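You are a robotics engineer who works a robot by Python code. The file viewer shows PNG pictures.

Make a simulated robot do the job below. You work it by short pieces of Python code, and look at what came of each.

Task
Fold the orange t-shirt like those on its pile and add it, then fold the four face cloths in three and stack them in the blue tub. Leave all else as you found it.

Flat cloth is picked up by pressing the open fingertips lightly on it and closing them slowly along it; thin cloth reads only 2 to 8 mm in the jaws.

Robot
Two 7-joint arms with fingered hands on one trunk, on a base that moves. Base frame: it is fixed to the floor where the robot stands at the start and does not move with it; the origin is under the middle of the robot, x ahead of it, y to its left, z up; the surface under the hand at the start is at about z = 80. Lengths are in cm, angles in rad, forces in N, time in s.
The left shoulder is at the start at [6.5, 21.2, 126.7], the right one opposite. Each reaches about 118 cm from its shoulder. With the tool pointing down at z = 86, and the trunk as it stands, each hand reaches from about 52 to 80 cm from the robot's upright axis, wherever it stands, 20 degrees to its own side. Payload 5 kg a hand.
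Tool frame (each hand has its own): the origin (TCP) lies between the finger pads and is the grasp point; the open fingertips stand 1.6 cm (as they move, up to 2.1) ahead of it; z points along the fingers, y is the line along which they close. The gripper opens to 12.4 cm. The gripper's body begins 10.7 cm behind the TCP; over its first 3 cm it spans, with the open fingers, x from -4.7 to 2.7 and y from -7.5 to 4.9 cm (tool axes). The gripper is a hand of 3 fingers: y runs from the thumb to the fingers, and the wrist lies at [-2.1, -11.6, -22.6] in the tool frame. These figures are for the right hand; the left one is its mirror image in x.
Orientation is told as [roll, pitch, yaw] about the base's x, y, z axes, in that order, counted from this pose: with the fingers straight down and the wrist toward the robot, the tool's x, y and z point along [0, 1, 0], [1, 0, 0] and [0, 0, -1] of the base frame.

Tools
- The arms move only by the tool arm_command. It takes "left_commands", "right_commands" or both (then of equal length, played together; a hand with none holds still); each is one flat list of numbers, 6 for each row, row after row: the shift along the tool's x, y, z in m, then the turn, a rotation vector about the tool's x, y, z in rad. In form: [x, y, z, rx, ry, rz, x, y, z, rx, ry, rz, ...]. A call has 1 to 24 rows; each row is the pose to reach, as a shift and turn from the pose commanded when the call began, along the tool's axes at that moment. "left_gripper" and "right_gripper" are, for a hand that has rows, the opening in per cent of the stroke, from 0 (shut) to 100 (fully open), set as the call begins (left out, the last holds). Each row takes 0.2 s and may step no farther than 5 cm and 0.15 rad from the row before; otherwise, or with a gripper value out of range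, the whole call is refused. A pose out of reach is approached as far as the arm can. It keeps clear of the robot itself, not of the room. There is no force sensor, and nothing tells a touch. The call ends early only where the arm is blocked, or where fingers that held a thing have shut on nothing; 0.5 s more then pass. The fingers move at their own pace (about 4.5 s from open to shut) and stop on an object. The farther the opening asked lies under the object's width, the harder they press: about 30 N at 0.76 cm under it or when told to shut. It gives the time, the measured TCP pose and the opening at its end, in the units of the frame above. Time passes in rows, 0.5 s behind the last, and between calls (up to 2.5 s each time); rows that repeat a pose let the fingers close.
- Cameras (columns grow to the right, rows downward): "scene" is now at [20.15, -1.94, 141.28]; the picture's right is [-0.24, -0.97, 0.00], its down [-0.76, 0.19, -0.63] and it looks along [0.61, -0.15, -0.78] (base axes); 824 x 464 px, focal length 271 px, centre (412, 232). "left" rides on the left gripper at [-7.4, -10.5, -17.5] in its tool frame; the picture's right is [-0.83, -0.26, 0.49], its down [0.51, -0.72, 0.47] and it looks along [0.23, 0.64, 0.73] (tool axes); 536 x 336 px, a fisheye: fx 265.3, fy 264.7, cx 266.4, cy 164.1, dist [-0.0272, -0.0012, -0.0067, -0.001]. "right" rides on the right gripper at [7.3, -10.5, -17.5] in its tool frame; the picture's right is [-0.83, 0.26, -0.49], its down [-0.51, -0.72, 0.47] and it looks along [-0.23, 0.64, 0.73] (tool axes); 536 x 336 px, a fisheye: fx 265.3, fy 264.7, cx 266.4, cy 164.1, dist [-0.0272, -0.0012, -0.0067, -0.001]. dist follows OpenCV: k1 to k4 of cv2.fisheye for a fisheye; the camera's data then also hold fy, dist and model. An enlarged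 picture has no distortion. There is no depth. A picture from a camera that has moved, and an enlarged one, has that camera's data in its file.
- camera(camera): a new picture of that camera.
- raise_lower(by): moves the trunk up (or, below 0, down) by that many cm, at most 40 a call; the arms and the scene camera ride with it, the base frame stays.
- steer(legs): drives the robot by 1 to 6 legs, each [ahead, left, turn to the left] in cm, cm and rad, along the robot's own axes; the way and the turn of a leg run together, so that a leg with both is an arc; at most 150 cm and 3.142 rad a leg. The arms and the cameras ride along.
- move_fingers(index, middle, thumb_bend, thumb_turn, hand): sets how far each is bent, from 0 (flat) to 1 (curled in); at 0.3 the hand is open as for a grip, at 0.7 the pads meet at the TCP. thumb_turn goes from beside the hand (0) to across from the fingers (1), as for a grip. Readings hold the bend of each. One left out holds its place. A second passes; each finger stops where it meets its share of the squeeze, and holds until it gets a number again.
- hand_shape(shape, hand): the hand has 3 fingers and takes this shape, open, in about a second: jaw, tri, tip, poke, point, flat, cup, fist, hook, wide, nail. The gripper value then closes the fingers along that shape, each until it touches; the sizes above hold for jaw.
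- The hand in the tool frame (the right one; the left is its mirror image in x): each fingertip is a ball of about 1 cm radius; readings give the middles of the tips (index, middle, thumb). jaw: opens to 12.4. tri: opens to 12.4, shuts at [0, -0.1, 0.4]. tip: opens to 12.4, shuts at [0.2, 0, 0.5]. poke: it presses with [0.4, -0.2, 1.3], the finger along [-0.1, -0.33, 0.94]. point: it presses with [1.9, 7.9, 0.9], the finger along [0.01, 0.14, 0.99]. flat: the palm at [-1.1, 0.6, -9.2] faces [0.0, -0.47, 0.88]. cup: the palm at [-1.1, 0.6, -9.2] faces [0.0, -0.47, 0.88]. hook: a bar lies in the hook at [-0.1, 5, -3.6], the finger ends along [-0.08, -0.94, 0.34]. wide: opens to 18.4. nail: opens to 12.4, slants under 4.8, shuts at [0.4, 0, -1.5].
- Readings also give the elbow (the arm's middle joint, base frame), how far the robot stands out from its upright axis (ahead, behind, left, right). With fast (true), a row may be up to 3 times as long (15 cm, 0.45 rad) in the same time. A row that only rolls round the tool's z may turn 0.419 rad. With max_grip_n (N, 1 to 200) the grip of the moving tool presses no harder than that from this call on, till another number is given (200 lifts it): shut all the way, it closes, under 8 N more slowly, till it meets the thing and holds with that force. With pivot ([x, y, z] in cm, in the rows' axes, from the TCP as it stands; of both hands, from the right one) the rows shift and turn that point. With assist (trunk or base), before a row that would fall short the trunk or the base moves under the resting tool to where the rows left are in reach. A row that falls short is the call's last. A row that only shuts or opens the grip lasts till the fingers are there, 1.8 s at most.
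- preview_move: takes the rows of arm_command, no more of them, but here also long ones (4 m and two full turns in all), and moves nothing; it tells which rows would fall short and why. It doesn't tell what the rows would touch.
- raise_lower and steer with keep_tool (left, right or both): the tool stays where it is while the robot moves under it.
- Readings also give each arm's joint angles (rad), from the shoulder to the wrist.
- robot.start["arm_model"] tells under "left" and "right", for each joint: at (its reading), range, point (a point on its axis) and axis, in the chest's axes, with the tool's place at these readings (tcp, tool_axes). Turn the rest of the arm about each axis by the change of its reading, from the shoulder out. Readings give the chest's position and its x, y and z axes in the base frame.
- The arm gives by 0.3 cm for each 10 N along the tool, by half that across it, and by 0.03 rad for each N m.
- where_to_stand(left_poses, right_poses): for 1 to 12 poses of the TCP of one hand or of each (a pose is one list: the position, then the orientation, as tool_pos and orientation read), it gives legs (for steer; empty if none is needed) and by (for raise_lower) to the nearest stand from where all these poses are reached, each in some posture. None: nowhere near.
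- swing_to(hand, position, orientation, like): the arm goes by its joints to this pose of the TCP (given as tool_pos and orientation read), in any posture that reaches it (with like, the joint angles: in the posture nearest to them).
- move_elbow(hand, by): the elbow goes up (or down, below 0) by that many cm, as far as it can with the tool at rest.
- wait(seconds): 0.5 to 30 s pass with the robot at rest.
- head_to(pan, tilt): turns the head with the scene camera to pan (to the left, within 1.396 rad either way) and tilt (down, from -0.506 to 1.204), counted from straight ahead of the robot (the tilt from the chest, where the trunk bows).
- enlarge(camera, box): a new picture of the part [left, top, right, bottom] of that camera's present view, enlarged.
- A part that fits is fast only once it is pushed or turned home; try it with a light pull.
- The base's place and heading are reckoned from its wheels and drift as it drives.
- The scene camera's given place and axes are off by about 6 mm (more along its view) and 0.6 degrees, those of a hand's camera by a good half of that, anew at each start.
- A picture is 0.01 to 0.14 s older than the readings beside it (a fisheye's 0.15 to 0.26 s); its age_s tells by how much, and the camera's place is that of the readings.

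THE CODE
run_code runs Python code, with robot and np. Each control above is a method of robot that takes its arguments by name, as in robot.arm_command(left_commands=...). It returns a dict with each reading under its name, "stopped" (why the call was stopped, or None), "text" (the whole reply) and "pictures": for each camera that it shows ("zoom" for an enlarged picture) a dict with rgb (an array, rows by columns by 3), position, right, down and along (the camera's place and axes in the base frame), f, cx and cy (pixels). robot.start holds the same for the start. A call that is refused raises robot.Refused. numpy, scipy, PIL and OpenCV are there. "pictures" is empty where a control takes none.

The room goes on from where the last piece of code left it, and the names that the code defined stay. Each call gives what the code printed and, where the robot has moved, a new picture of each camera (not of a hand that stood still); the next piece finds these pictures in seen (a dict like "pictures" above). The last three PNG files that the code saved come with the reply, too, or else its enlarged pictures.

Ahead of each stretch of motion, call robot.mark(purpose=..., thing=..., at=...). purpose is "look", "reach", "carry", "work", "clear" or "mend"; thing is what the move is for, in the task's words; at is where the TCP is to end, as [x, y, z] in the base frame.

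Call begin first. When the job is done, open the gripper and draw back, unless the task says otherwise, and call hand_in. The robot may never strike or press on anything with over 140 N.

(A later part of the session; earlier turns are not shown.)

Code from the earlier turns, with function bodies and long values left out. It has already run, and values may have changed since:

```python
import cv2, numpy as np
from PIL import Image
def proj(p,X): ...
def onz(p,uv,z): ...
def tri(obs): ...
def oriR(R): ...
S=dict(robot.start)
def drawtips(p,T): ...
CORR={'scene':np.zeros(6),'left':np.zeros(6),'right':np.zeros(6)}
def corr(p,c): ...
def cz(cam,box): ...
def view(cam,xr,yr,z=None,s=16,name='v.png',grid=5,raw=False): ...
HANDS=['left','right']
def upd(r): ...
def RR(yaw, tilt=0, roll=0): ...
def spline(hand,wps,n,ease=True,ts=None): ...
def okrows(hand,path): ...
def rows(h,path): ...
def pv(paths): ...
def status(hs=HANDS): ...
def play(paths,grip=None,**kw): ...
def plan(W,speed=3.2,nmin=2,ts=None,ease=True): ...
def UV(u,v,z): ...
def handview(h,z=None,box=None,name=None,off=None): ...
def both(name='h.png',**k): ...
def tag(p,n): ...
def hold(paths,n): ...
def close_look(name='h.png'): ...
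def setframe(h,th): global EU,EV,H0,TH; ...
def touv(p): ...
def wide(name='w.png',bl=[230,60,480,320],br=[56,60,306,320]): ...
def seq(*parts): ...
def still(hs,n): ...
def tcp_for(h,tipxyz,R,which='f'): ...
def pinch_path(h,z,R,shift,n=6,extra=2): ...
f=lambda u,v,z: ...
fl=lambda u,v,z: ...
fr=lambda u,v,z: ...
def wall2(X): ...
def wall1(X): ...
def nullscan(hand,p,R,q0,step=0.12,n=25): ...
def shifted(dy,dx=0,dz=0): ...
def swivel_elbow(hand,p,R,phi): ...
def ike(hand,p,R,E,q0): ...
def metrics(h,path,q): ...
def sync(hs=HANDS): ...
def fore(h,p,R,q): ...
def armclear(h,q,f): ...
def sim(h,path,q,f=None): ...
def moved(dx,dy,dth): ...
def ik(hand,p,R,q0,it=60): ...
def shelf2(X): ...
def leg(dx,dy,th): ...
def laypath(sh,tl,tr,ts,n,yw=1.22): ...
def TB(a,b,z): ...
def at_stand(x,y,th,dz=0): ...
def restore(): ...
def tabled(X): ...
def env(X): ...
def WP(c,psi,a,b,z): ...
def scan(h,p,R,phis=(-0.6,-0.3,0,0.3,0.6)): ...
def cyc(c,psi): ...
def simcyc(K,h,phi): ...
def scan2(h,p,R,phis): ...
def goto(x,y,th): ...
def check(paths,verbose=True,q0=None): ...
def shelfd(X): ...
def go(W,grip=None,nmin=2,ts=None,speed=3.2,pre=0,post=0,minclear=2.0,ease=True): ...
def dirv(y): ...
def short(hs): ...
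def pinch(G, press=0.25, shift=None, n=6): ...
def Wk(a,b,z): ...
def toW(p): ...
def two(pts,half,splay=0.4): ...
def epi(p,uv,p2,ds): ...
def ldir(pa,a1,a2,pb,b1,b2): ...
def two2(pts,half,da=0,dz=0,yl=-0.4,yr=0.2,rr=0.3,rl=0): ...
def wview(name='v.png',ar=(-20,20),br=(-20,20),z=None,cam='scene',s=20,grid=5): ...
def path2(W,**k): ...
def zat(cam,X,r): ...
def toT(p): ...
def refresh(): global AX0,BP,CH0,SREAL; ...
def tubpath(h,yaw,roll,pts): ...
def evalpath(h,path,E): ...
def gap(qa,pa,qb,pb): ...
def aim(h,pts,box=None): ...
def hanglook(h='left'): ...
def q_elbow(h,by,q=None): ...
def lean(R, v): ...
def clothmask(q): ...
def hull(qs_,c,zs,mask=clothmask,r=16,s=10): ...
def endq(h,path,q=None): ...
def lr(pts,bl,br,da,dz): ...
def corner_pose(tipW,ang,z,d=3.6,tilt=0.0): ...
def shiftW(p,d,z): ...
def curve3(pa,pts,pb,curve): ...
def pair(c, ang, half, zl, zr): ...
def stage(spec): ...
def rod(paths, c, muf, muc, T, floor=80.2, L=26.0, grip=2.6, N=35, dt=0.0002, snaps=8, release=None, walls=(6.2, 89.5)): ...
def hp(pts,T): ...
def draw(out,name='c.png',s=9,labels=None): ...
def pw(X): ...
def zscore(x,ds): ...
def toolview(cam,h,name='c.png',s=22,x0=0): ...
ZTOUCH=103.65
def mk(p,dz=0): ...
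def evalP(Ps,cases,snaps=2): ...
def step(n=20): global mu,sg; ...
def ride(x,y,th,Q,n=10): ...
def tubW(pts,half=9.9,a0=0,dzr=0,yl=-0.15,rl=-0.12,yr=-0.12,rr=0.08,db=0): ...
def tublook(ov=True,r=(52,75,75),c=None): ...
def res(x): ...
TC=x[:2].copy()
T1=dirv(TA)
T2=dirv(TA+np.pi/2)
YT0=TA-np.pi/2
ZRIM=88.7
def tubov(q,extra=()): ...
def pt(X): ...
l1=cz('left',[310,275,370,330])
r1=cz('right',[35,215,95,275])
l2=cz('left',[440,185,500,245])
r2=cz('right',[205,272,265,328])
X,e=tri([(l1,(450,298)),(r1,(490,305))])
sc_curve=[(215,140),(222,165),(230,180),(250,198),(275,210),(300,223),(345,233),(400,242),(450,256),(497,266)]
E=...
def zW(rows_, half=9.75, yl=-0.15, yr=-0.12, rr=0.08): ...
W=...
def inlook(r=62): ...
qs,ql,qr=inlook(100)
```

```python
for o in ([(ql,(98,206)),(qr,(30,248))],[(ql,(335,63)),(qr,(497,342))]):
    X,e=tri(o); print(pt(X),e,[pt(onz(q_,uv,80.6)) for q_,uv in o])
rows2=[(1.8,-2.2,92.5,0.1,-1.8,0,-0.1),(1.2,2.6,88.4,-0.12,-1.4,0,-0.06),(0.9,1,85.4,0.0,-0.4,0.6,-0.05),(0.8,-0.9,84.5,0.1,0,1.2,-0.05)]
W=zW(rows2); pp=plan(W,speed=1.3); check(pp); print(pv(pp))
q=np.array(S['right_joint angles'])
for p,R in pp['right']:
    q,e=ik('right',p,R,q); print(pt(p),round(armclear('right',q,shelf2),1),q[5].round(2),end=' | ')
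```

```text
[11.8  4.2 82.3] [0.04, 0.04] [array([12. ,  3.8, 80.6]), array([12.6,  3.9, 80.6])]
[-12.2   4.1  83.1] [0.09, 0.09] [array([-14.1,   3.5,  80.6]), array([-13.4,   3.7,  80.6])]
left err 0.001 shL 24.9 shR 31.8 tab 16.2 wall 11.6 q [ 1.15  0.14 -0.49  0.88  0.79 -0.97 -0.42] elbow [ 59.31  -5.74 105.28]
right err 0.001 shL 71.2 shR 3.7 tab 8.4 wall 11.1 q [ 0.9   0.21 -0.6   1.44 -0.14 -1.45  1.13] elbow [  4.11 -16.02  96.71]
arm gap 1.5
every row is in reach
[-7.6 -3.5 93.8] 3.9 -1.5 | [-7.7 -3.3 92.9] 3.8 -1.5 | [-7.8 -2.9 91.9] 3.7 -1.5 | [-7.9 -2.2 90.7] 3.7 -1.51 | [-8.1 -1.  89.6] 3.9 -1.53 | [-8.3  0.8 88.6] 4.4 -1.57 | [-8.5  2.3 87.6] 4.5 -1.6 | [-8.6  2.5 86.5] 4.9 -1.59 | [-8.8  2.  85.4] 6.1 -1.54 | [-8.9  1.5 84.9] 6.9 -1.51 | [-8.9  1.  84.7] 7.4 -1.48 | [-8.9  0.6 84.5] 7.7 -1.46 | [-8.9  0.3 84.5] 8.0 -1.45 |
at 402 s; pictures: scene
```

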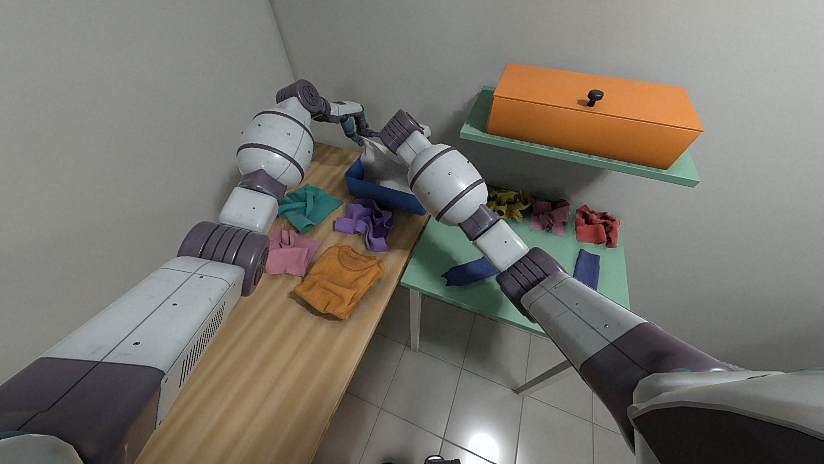

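```python
pq=corr(robot.camera(camera='scene')['pictures']['scene'],CORR['scene']); print(proj(pq,np.array([[24.9,-48.7,114.7],[24.9,-48.7,111.5]])))
st1=[(4.9,1.5),(4.9,1.0),(-2.5,-2.6),(-3.7,-7.0)]
cs=[(c_,m_,d_) for c_ in (1.3,1.6,2.0) for m_ in (0.15,0.3) for d_ in (0,-1)]
out,ds=rod([hp([(b,ZTOUCH+h+c_[2]) for b,h in st1],2.6) for c_ in cs],[c_[0] for c_ in cs],[c_[1] for c_ in cs],0.7,3.2,snaps=2,dt=2e-4,grip=3.06,walls=(6.4,88.7))
for c_,x_ in zip(cs,out[-1]): print(c_,x_[-1].real.round(1),x_.real.min().round(1))
```

```text
[[462.84 129.91]
 [460.81 141.98]]
(1.3, 0.15, 0) 2.0 -5.4
(1.3, 0.15, -1) -6.2 -6.2
(1.3, 0.3, 0) 2.3 -5.2
(1.3, 0.3, -1) 1.3 -4.3
(1.6, 0.15, 0) 2.3 -5.4
(1.6, 0.15, -1) -6.2 -6.2
(1.6, 0.3, 0) 2.5 -5.2
(1.6, 0.3, -1) -1.3 -4.0
(2.0, 0.15, 0) 2.8 -5.1
(2.0, 0.15, -1) -6.2 -6.6
(2.0, 0.3, 0) 3.2 -5.6
(2.0, 0.3, -1) -3.0 -6.6
at 402 s; pictures: none, as the robot has not moved
```

```python
def mk(p,dz=0):
    pts=[(4.9,1.5),(4.9,1.0),(-2.5,-2.6),(-3.7,-7.0+dz),(p[0],p[1]+dz),(p[2],p[3]+dz),(p[4],p[5]+dz*0.5),(p[6],p[7])]
    return hp([(b,ZTOUCH+h) for b,h in pts],5.0)
def evalP(Ps,cases,snaps=2):
    paths=[mk(p,c[2]) for p in Ps for c in cases]
    out,ds=rod(paths,[c[0] for p in Ps for c in cases],[c[1] for p in Ps for c in cases],0.7,5.8,snaps=snaps,release=5.15,dt=2e-4,grip=3.06,walls=(6.4,88.7))
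    return zscore(out[-1],ds).reshape(len(Ps),-1),out
cases=[(1.3,0.3,-1.3),(1.6,0.3,-1.0),(2.0,0.3,-0.5),(1.6,0.2,-1.2)]
Ps=[[-2.2,-11,2.6,-15.1,1,-18.1,-0.9,-19],[-1,-10.5,3.2,-14.5,2,-17.5,-0.5,-19],[0,-10,3.2,-13.5,3,-16.5,-0.3,-19],[0,-10,4.5,-13,3,-16.5,0,-19],[-1,-10.5,3.2,-15.5,2.5,-17.8,0,-19]]
sc,out=evalP(Ps,cases,snaps=2); print(sc.round(2))
draw(out[-1].reshape(len(Ps),len(cases),-1).transpose(1,0,2)[:,:,:],s=9)
```

```text
[[0.58 0.62 2.63 1.62]
 [0.51 0.08 2.29 0.54]
 [0.56 0.46 2.28 0.21]
 [0.95 1.11 2.44 1.91]
 [1.71 0.82 2.37 1.03]]
at 402 s; pictures: c.png
```

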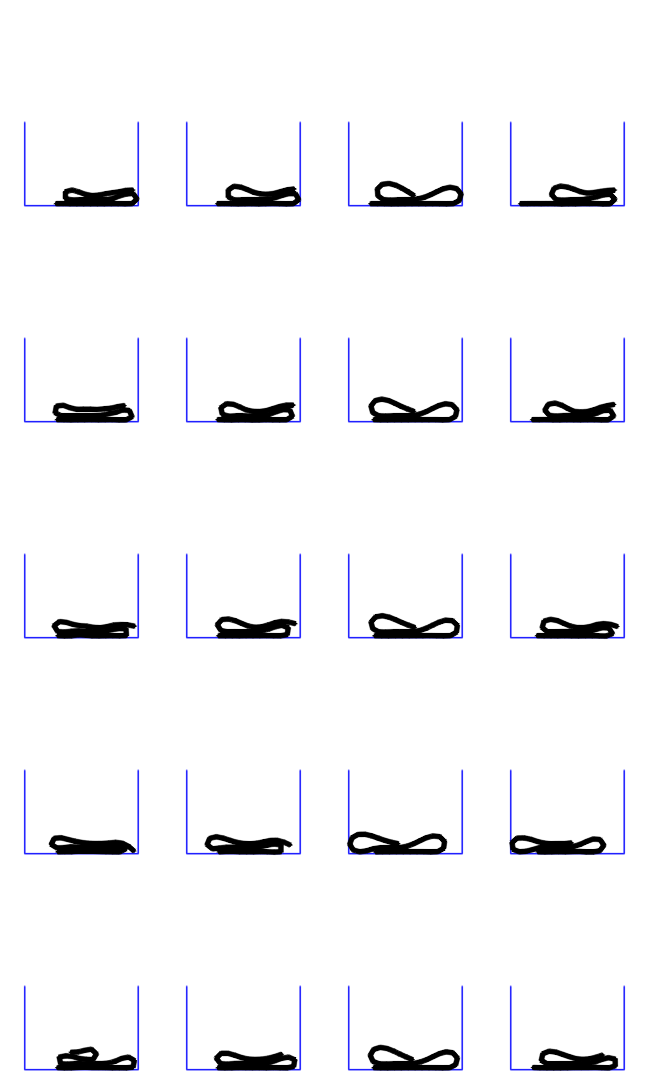

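```python
rows2=[(1.7,-0.5,93.2,0.08,-1.8,0,-0.14),(1.2,3.2,89.4,-0.12,-1.4,0,-0.12),(0.9,2.3,86.4,-0.1,-0.6,0.1,-0.09),(0.75,-0.4,84.5,0.02,0,1.1,-0.07)]
W=zW(rows2)
r=go(W,speed=1.3,minclear=3); short(HANDS); print(armclear('right',np.array(S['right_joint angles']),shelf2),S['right_joint angles'])
def inlook():
    qs=cz('scene',[338,140,442,220]); ql=cz('left',[225,105,495,335]); qr=cz('right',[20,70,330,335])
    Image.fromarray(qs['rgb']).save('a.png'); Image.fromarray(np.clip(np.hstack([ql['rgb'],qr['rgb']])*1.4,0,255).astype(np.uint8)).save('b.png'); return qs,ql,qr
qs,ql,qr=inlook()
```

```text
left err 0.001 shL 24.5 shR 31.8 tab 17.4 wall 11.9 q [ 1.19  0.13 -0.51  0.83  0.78 -1.04 -0.4 ] elbow [ 59.09  -7.04 106.8 ]
right err 0.001 shL 71.3 shR 4.1 tab 8.7 wall 11.4 q [ 0.91  0.2  -0.56  1.42 -0.07 -1.49  1.1 ] elbow [  4.67 -16.38  97.05]
arm gap 1.8
left [ 56.84 -61.63  84.54] lag 0.04 open 0.0 tips y [0.64, 0.11, -0.86] z [83.97 84.08 84.19] elbow [59.01, -7.22, 106.89]
right [ 37.64 -57.93  84.47] lag -0.03 open 0.0 tips y [0.64, 0.91, -1.1] z [83.99 83.83 83.96] elbow [3.8, -17.2, 97.7]
6.307770200408669 [0.923, 0.225, -0.606, 1.419, -0.037, -1.485, 1.124]
at 405 s; pictures: scene, right, left, a.png, b.png
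```

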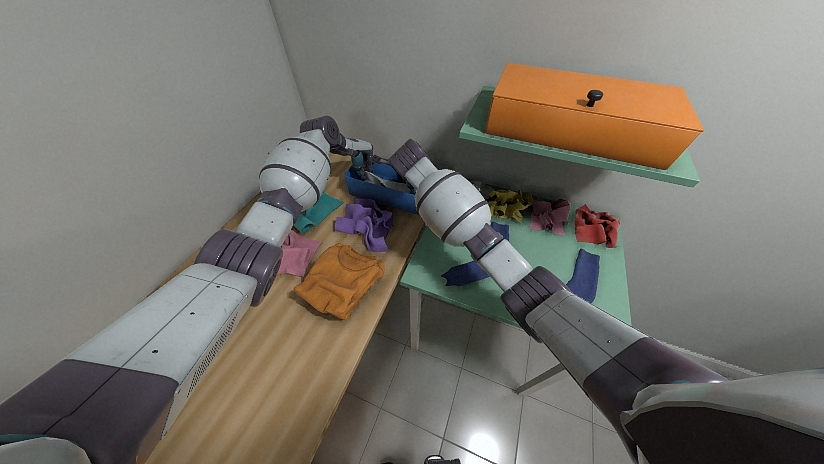

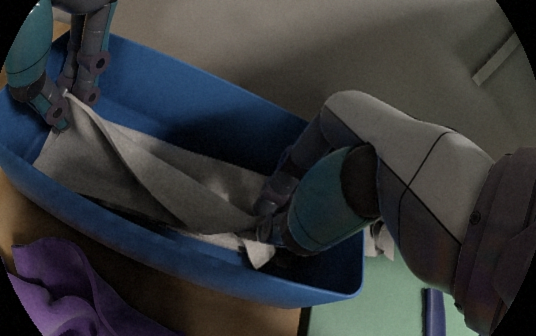

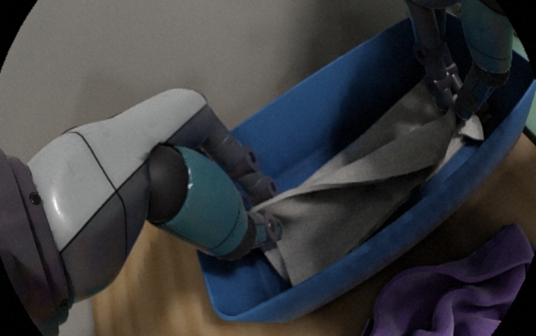

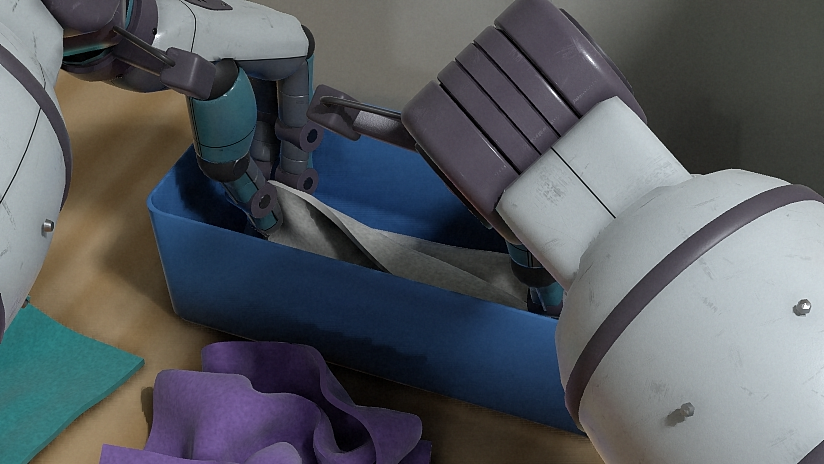

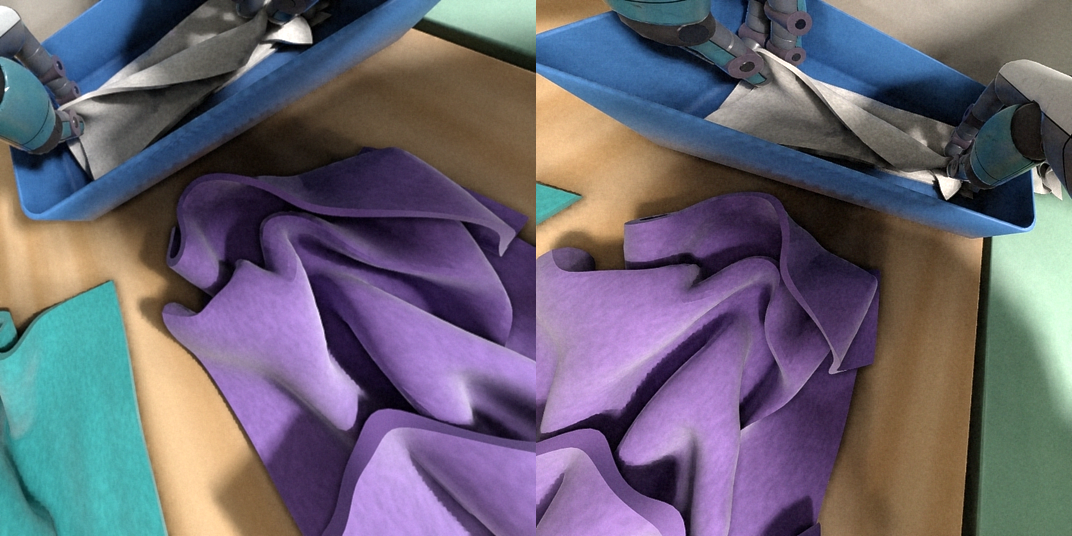

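```python
def tmap(q,z=82,s=26,gain=1.5,ar=(-16,16),br=(-8.5,8.5)):
    A,B=np.meshgrid(np.arange(ar[1],ar[0],-1/s),np.arange(br[0],br[1],1/s))
    X=np.concatenate([TC+A[...,None]*T1+B[...,None]*T2,np.full(A.shape+(1,),z)],-1); uv=proj(q,X).astype(np.float32)
    im=np.clip(cv2.remap(np.ascontiguousarray(q['rgb']),uv[...,0]-.5,uv[...,1]-.5,cv2.INTER_CUBIC).astype(float)*gain,0,255).astype(np.uint8); im0=im.copy()
    for a in range(-15,16,5): c=int((ar[1]-a)*s); cv2.line(im,(c,0),(c,im.shape[0]),(255,255,255),1); cv2.putText(im0,str(a),(c+2,12),0,0.4,(255,255,0),1)
    for b in range(-6,7,3): r_=int((b-br[0])*s); cv2.line(im,(0,r_),(im.shape[1],r_),(255,255,255),1); cv2.putText(im0,str(b),(0,r_-2),0,0.4,(255,255,0),1)
    return cv2.addWeighted(im,0.2,im0,0.8,0)
def tzoom(cam,z=82,m=4):
    p=corr(robot.camera(camera=cam)['pictures'][cam],CORR[cam]); uv=proj(p,np.array([TB(a,b,z) for a in(-14,0,14) for b in(-6.5,6.5)])); H,W_=p['rgb'].shape[:2]
    box=[max(0,uv[:,0].min()-m),max(0,uv[:,1].min()-m),min(W_,uv[:,0].max()+m),min(H,uv[:,1].max()+m)]
    q=cz(cam,box); u=proj(q,np.array([TB(a,b,z) for a in(-13,13) for b in(-5,5)]))
    return q if (u>-20).all() and (u[:,0]<q['rgb'].shape[1]+20).all() and (u[:,1]<q['rgb'].shape[0]+20).all() and q['f']>p['f']*0.9 else p
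def tmaps(z=82,cams=('left','right'),name='c.png',gain=1.5):
    Q=[tzoom(c,z) for c in cams]; Image.fromarray(np.vstack([tmap(q,z,gain=gain) for q in Q])).save(name); return Q
Q=tmaps()
a=zat('right',TB(8,0,83),55); b=zat('left',TB(-8,0,83),45); Image.fromarray(np.clip(np.hstack([a['rgb'],b['rgb']])*1.6,0,255).astype(np.uint8)).save('b.png')
```

```text
at 405 s; pictures: c.png, b.png
```

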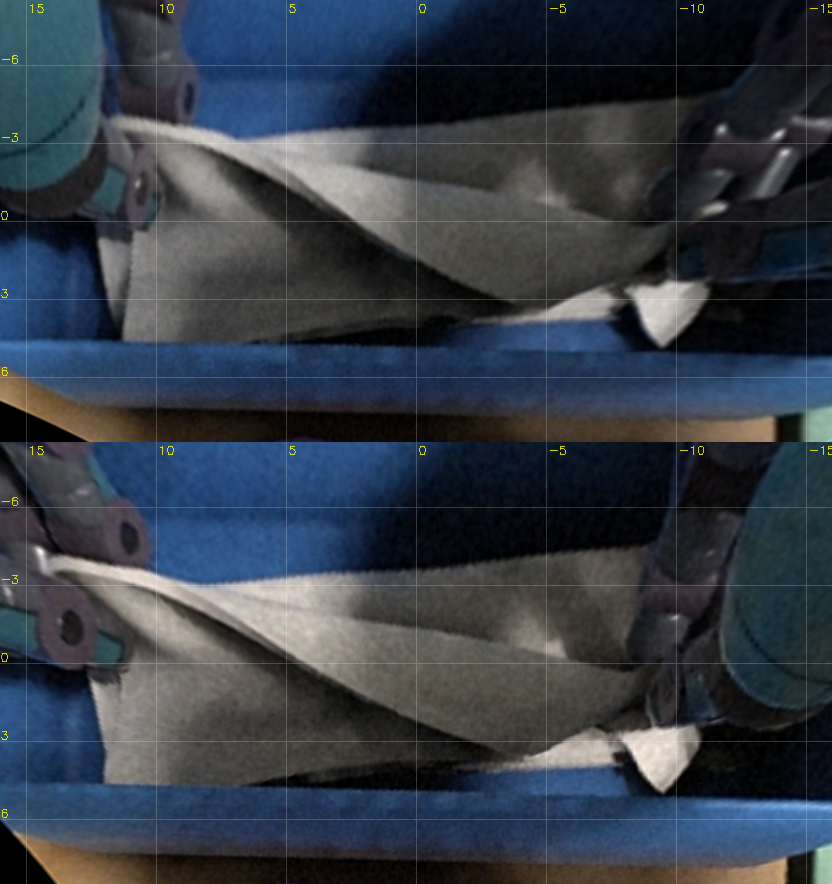

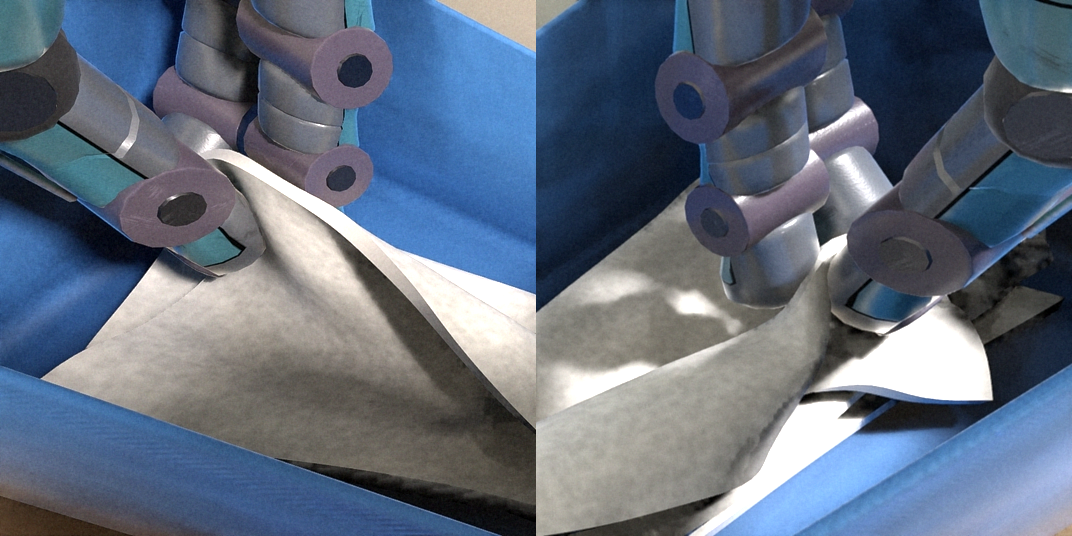

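```python
import inspect
Q=tmaps(83,name='c.png')
q=zat('scene',TB(0,0,84),22); Image.fromarray(q['rgb']).save('a.png')
status()
```

```text
left pos [56.84, -61.63, 84.54] lag [ 0.04 -0.    0.04] rot [ 0.4 -0.   0.1] open 0.0 elbow [59.01, -7.22, 106.89] q [ 1.19  0.13 -0.5   0.82  0.78 -1.04 -0.41]
   tips [[-0.92, 0.64, 0.65], [1.67, 0.11, 0.35], [-0.22, -0.86, 0.35]] z [83.97 84.08 84.19] bend [0.7, 0.72, 0.7, 1.0]
right pos [37.64, -57.93, 84.47] lag [ 0.02  0.03 -0.03] rot [ 0.4  0.  -0.3] open 0.0 elbow [3.8, -17.2, 97.7] q [ 0.92  0.23 -0.61  1.42 -0.04 -1.49  1.12]
   tips [[0.66, 0.64, 0.54], [-1.45, 0.91, 0.54], [-0.5, -1.1, 0.45]] z [83.99 83.83 83.96] bend [0.7, 0.7, 0.7, 1.0]
at 405 s; pictures: c.png, a.png
```

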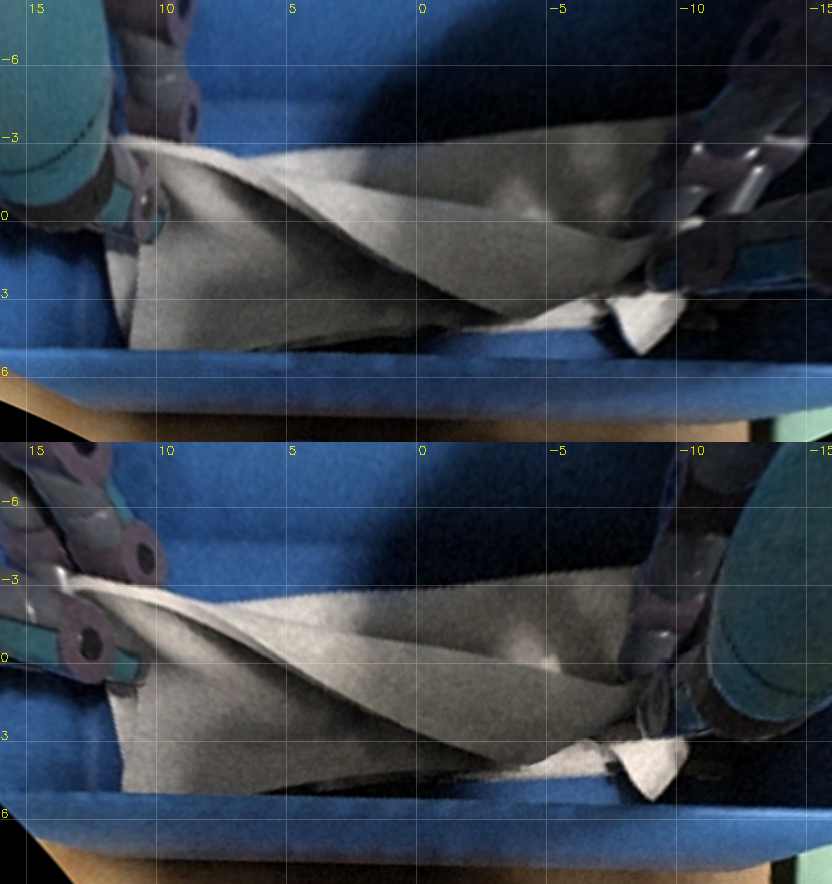

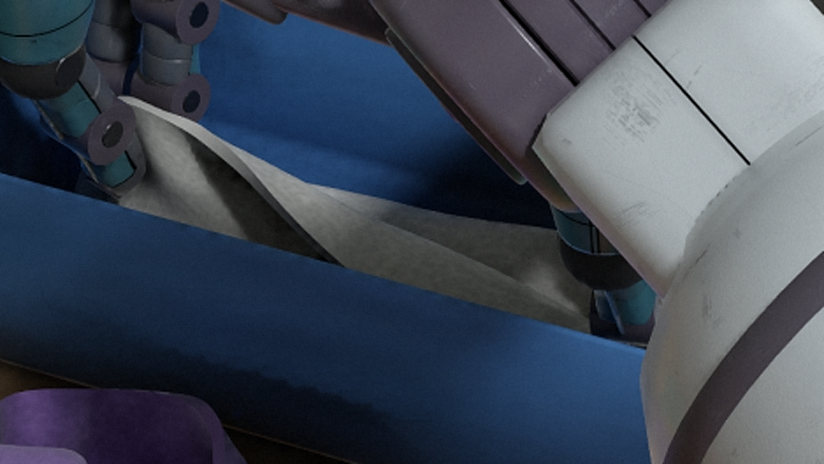

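```python
robot.mark(purpose='work',thing='grey face cloth',at=list(TB(-9.2,-0.9,84.4)))
W={'left':[(TB(10.5,-1.0,84.3),RR(YT0-0.15,0.12,-0.07))],'right':[(TB(-9.2,-0.9,84.4),RR(YT0-0.12,0.16,0.08))]}
go(W,nmin=3); short(HANDS)
robot.mark(purpose='clear',thing='grey face cloth',at=list(TB(-10,0,93)))
W={'right':[(TB(-9.2,-0.6,85.2),RR(YT0-0.12,0.16,0.08)),(TB(-9.6,-0.5,88),RR(YT0-0.12,0.2,0.08)),(TB(-10,0,93),RR(YT0-0.12,0.28,0.08))]}
go(W,grip={'right':22},pre=3,nmin=7); short(HANDS)
Q=tmaps(83,name='c.png')
q=zat('scene',TB(0,0,84),22); Image.fromarray(q['rgb']).save('a.png')
```

```text
left err 0.001 shL 25.7 shR 32.0 tab 15.8 wall 13.2 q [ 1.14  0.14 -0.47  0.87  0.81 -0.96 -0.45] elbow [ 59.14  -5.63 105.12]
right err 0.000 shL 71.7 shR 6.8 tab 8.9 wall 13.3 q [ 0.91  0.24 -0.65  1.42 -0.16 -1.41  1.19] elbow [  2.98 -16.78  97.35]
arm gap 1.9
left [ 56.8  -62.25  84.33] lag 0.03 open 0.0 tips y [0.64, 0.11, -0.86] z [83.83 83.88 83.89] elbow [59.19, -5.62, 105.11]
right [ 37.32 -59.5   84.47] lag 0.07 open 0.0 tips y [0.64, 0.91, -1.1] z [84.09 83.97 83.81] elbow [3.21, -16.71, 97.31]
right err 0.001 shL 69.8 shR 7.5 tab 8.9 wall 13.3 q [ 0.93  0.28 -0.67  1.6  -0.23 -1.53  1.16] elbow [  1.6  -17.67  98.14]
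left [ 56.81 -62.22  84.28] lag -0.02 open 0.0 tips y [0.64, 0.11, -0.86] z [83.77 83.83 83.85] elbow [59.19, -5.62, 105.11]
right [ 36.61 -58.5   92.99] lag -0.01 open 2.96 tips y [2.32, 2.42, -2.52] z [93.29 93.12 92.08] elbow [1.82, -17.58, 98.09]
at 409 s; pictures: scene, right, left, c.png, a.png
```

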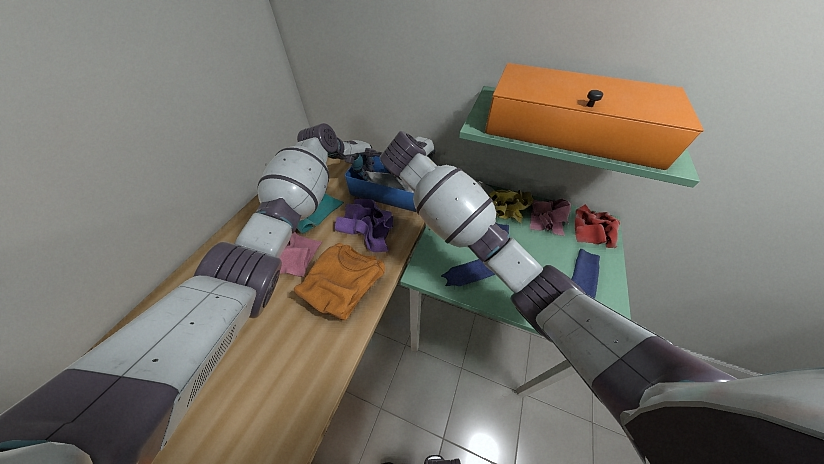

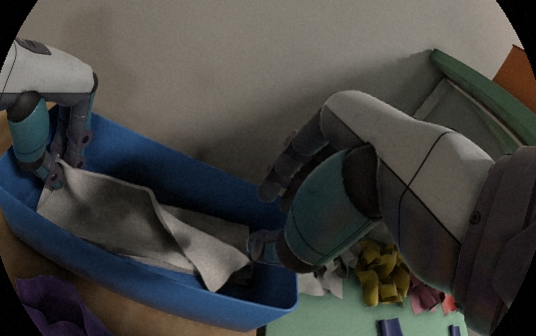

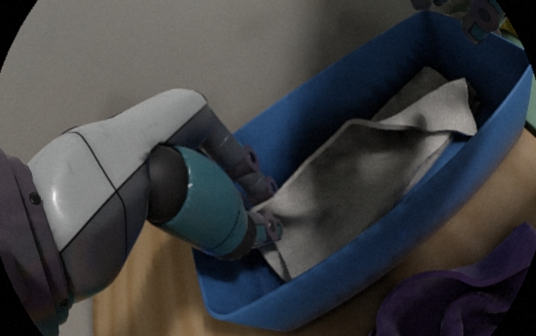

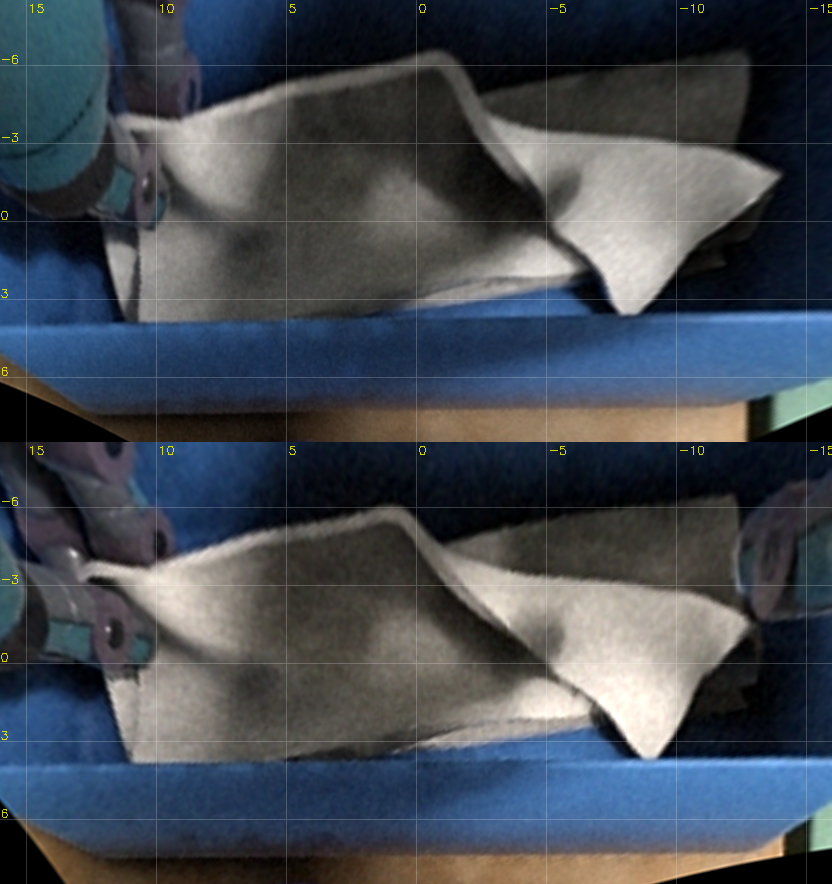

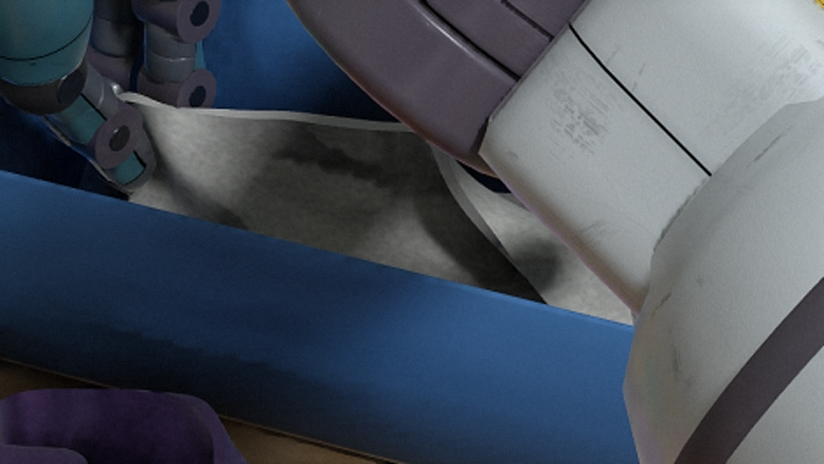

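```python
def mapuv(q,a,b,z): return proj(q,TB(a,b,z))
def mtri(Q,pl,pr,z=83,s=26):
    # pixel coordinates in the stacked tub maps
    f=lambda p,off:(16-p[0]/s,-8.5+(p[1]-off)/s)
    X,e=tri([(Q[0],mapuv(Q[0],*f(pl,0),z)),(Q[1],mapuv(Q[1],*f(pr,442),z))]); return pt(X),np.round(e,2)
for nm,pl,pr in [('tip',(628,318),(648,762)),('apex',(438,54),(397,512)),('bend',(780,175),(752,622)),('fold1 R',(748,52),(735,497)),('bottom R',(722,266),(745,712))]:
    print(nm,mtri(Q,pl,pr))
ql=zat('left',TB(-5,0,84),60); qr=zat('right',TB(-5,0,84),60)
Image.fromarray(np.clip(np.hstack([ql['rgb'],qr['rgb']])*1.5,0,255).astype(np.uint8)).save('b.png')
```

```text
tip (array([-9.3,  3.1, 81.6]), array([0.05, 0.05]))
apex (array([ 0.4, -3.3, 86. ]), array([0.01, 0.01]))
bend (array([-12.3,  -0.6,  84.5]), array([0.01, 0.01]))
fold1 R (array([-11.9,  -5.7,  83.7]), array([0.01, 0.01]))
bottom R (array([-13.3,   1. ,  81.5]), array([0.1, 0.1]))
at 409 s; pictures: b.png
```

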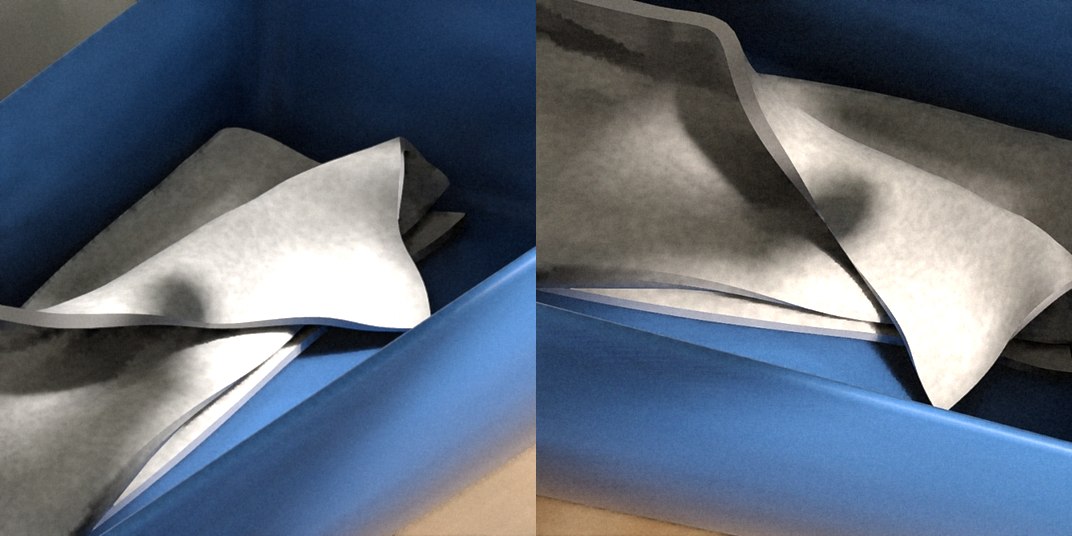

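```python
robot.mark(purpose='clear',thing='grey face cloth',at=list(TB(15,1,96)))
W={'left':[(TB(10.6,-1.2,85.0),RR(YT0-0.15,0.14,-0.07)),(TB(10.8,-1.8,88),RR(YT0-0.15,0.2,-0.07)),(TB(12,-1,92),RR(YT0-0.15,0.25,-0.09)),(TB(15,1,96),RR(YT0-0.15,0.3,-0.12))]}
go(W,grip={'left':22},pre=3,nmin=8); short(HANDS)
Q=tmaps(83,name='c.png')
ql=zat('left',TB(-2,0,84),70); qr=zat('right',TB(-2,0,84),90)
Image.fromarray(np.clip(np.hstack([ql['rgb'],qr['rgb']])*1.5,0,255).astype(np.uint8)).save('b.png')
```

```text
left err 0.001 shL 21.5 shR 32.4 tab 15.8 wall 13.2 q [ 1.11  0.25 -0.37  1.11  0.95 -1.03 -0.46] elbow [ 63.79  -2.48 104.76]
left [ 61.59 -60.8   96.02] lag 0.02 open 2.75 tips y [2.33, 2.43, -2.42] z [96.36 96.11 94.92] elbow [63.79, -2.38, 104.68]
right [ 36.62 -58.5   92.99] lag -0.01 open 2.96 tips y [2.32, 2.42, -2.52] z [93.29 93.12 92.08] elbow [1.82, -17.58, 98.09]
at 413 s; pictures: scene, left, c.png, b.png
```

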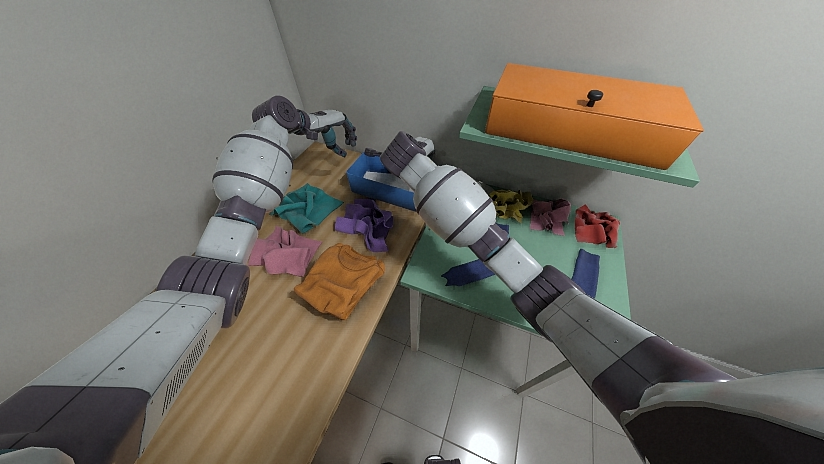

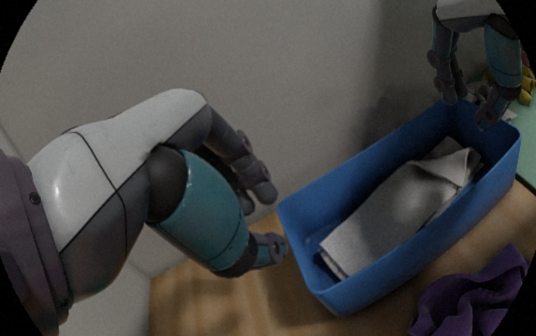

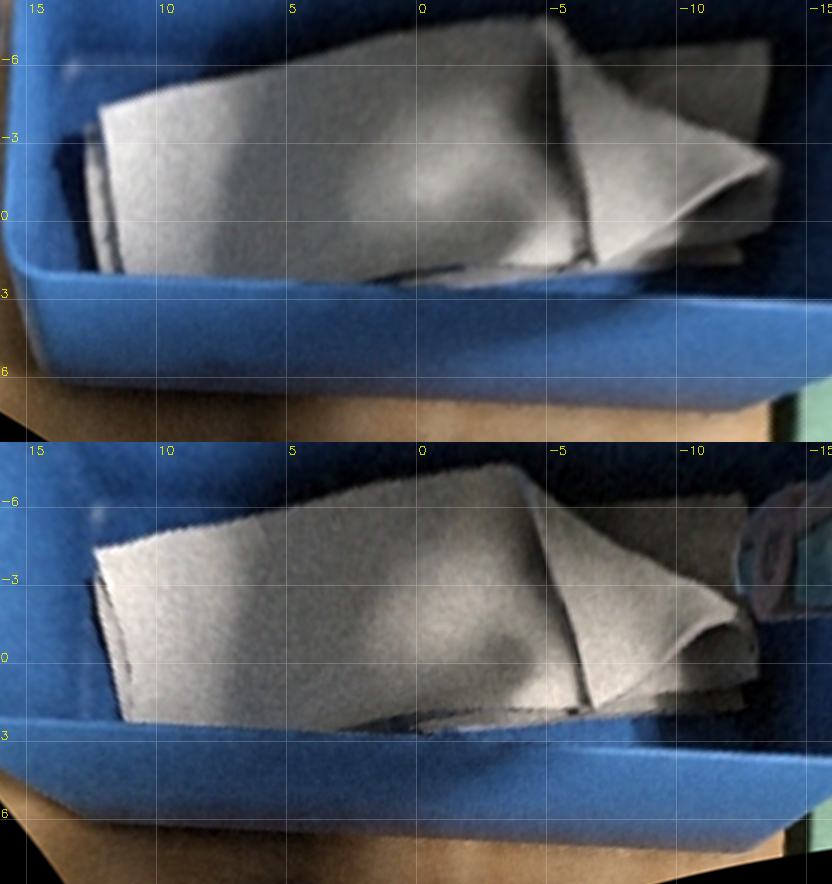

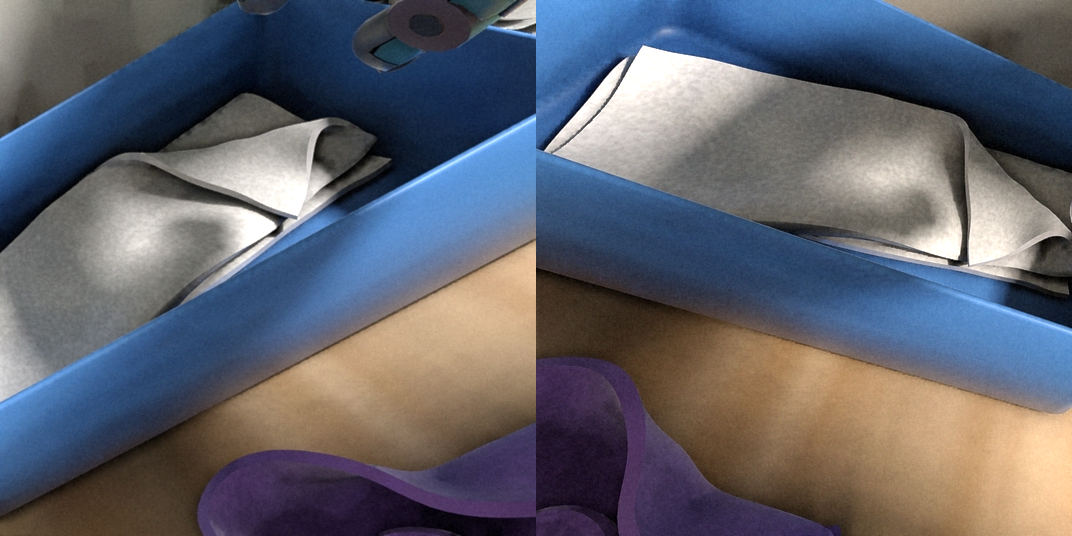

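```python
for nm,pl,pr in [('tip',(594,266),(595,710)),('apex',(545,20),(513,466)),('bend',(762,155),(735,617)),('fold1 R',(768,42),(742,495)),('bottom R',(742,262),(745,710)),('top L',(100,107),(95,549)),('fold1 L',(86,127),(95,578)),('fold2 R',(775,225),(758,680))]:
    print(nm,mtri(Q,pl,pr))
# dense heights by plane sweep between the two hand cameras
def sweep(Q,pts,zs=np.arange(80,90,0.1),w=1.2,s=10):
    out=[]
    g=[cv2.cvtColor(np.ascontiguousarray(q['rgb']),cv2.COLOR_RGB2GRAY).astype(np.float32) for q in Q]
    for a,b in pts:
        A,B=np.meshgrid(np.arange(a-w,a+w,1/s),np.arange(b-w,b+w,1/s)); sc=[]
        for z in zs:
            X=np.concatenate([TC+A[...,None]*T1+B[...,None]*T2,np.full(A.shape+(1,),z)],-1); v=[]
            for q,im in zip(Q,g):
                uv=proj(q,X).astype(np.float32); p=cv2.remap(im,uv[...,0]-.5,uv[...,1]-.5,cv2.INTER_LINEAR); p=p-p.mean(); v.append(p/(np.linalg.norm(p)+1e-6))
            sc.append((v[0]*v[1]).sum())
        i=int(np.argmax(sc)); out.append((a,b,round(float(zs[i]),1),round(float(sc[i]),2)))
    return out
print(sweep([ql,qr],[(0,-1),(-2,-1),(-3,0),(-3,-2),(-4,-3),(-5.5,-2),(-6,-0.5),(-7.5,-1.5),(-10,-1),(3,0),(6,0)]))
qs=zat('scene',TB(0,0,84),22); Image.fromarray(qs['rgb']).save('a.png')
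print(robot.start['text'][:0]); print(S.keys())
```

```text
tip (array([-6.9,  1.7, 82.9]), array([0.03, 0.03]))
apex (array([-3.6, -5.7, 85.1]), array([0.07, 0.07]))
bend (array([-11.6,  -1. ,  84.6]), array([0.3, 0.3]))
fold1 R (array([-11.9,  -5.3,  84.6]), array([0.16, 0.16]))
bottom R (array([-12.8,   1.5,  82.6]), array([0.1, 0.1]))
top L (array([12.2, -4.1, 83.3]), array([0., 0.]))
fold1 L (array([12.7, -3.8, 82.5]), array([0.14, 0.14]))
fold2 R (array([-12.7,   1. ,  84.1]), array([0.2, 0.2]))
[(0, -1, 82.4, 0.98), (-2, -1, 82.5, 0.98), (-3, 0, 82.7, 0.96), (-3, -2, 82.6, 0.97), (-4, -3, 82.8, 0.97), (-5.5, -2, 83.6, 0.88), (-6, -0.5, 83.3, 0.88), (-7.5, -1.5, 85.0, 0.96), (-10, -1, 84.0, 0.86), (3, 0, 82.4, 0.89), (6, 0, 82.2, 0.67)]

dict_keys(['stopped', 'text', 'time_s', 'left_tool_pos', 'left_orientation', 'left_opening', 'left_shape', 'left_bend', 'left_fingertips', 'left_joint angles', 'left_elbow', 'right_tool_pos', 'right_orientation', 'right_opening', 'right_shape', 'right_bend', 'right_fingertips', 'right_joint angles', 'right_elbow', 'trunk travel left (down, up)', 'robot x, y, heading', 'stands out', 'chest position', 'chest axes', 'head pan, tilt', 'pictures', 'arm_model', "left joints allow a turn about the tool's z of", "right joints allow a turn about the tool's z of", 'stopped in row 9 (right hand)', 'stopped in row 5 (right hand)'])
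at 413 s; pictures: a.png
```

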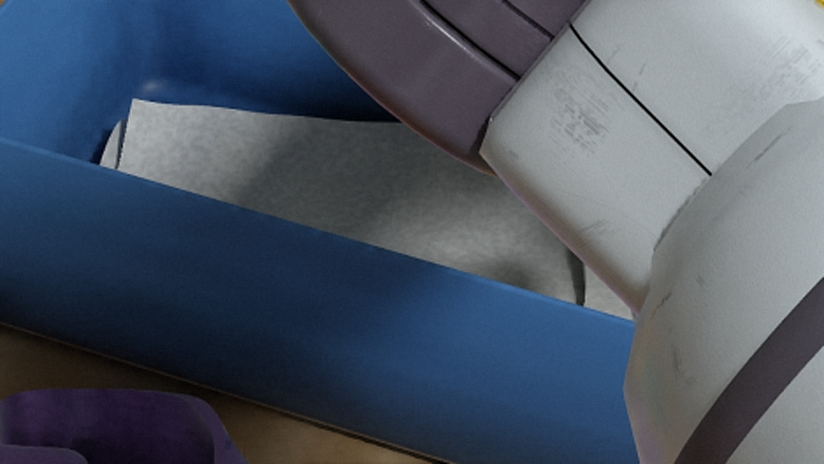

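```python
Qr=tmaps(88.7,name='a.png')
robot.mark(purpose='work',thing='grey face cloth',at=list(TB(-7.3,-2.9,85.6)))
Y=YT0-0.35
W={'right':[(TB(-2.5,0,89),RR(Y,0.15,0.04)),(TB(-1.2,-0.6,84.3),RR(Y,0.15,0.0)),(TB(-4.0,-1.2,84.1),RR(Y,0.2,0.0)),(TB(-6.2,-2.3,84.6),RR(Y,0.32,0.0)),(TB(-7.3,-2.9,85.6),RR(Y,0.4,0.0))]}
go(W,grip={'right':4},speed=1.6,ts=[5,9,12,15,17]); short(HANDS)
Q=tmaps(83,name='c.png')
ql=zat('left',TB(-5,0,84),60); qr=zat('right',TB(-5,0,84),90)
Image.fromarray(np.clip(np.hstack([ql['rgb'],qr['rgb']])*1.5,0,255).astype(np.uint8)).save('b.png')
```

```text
right err 0.001 shL 64.3 shR 7.8 tab 9.9 wall 13.1 q [ 1.    0.12 -0.77  1.22 -0.49 -1.56  1.42] elbow [  9.88 -17.95  99.38]
left [ 61.54 -60.86  95.97] lag -0.03 open 2.75 tips y [2.33, 2.43, -2.42] z [96.31 96.05 94.88] elbow [63.8, -2.5, 104.7]
right [ 38.94 -61.7   85.64] lag 0.04 open 0.41 tips y [1.18, 1.16, -1.37] z [85.6  85.65 84.75] elbow [10.0, -18.09, 99.39]
at 416 s; pictures: scene, right, a.png, c.png, b.png
```

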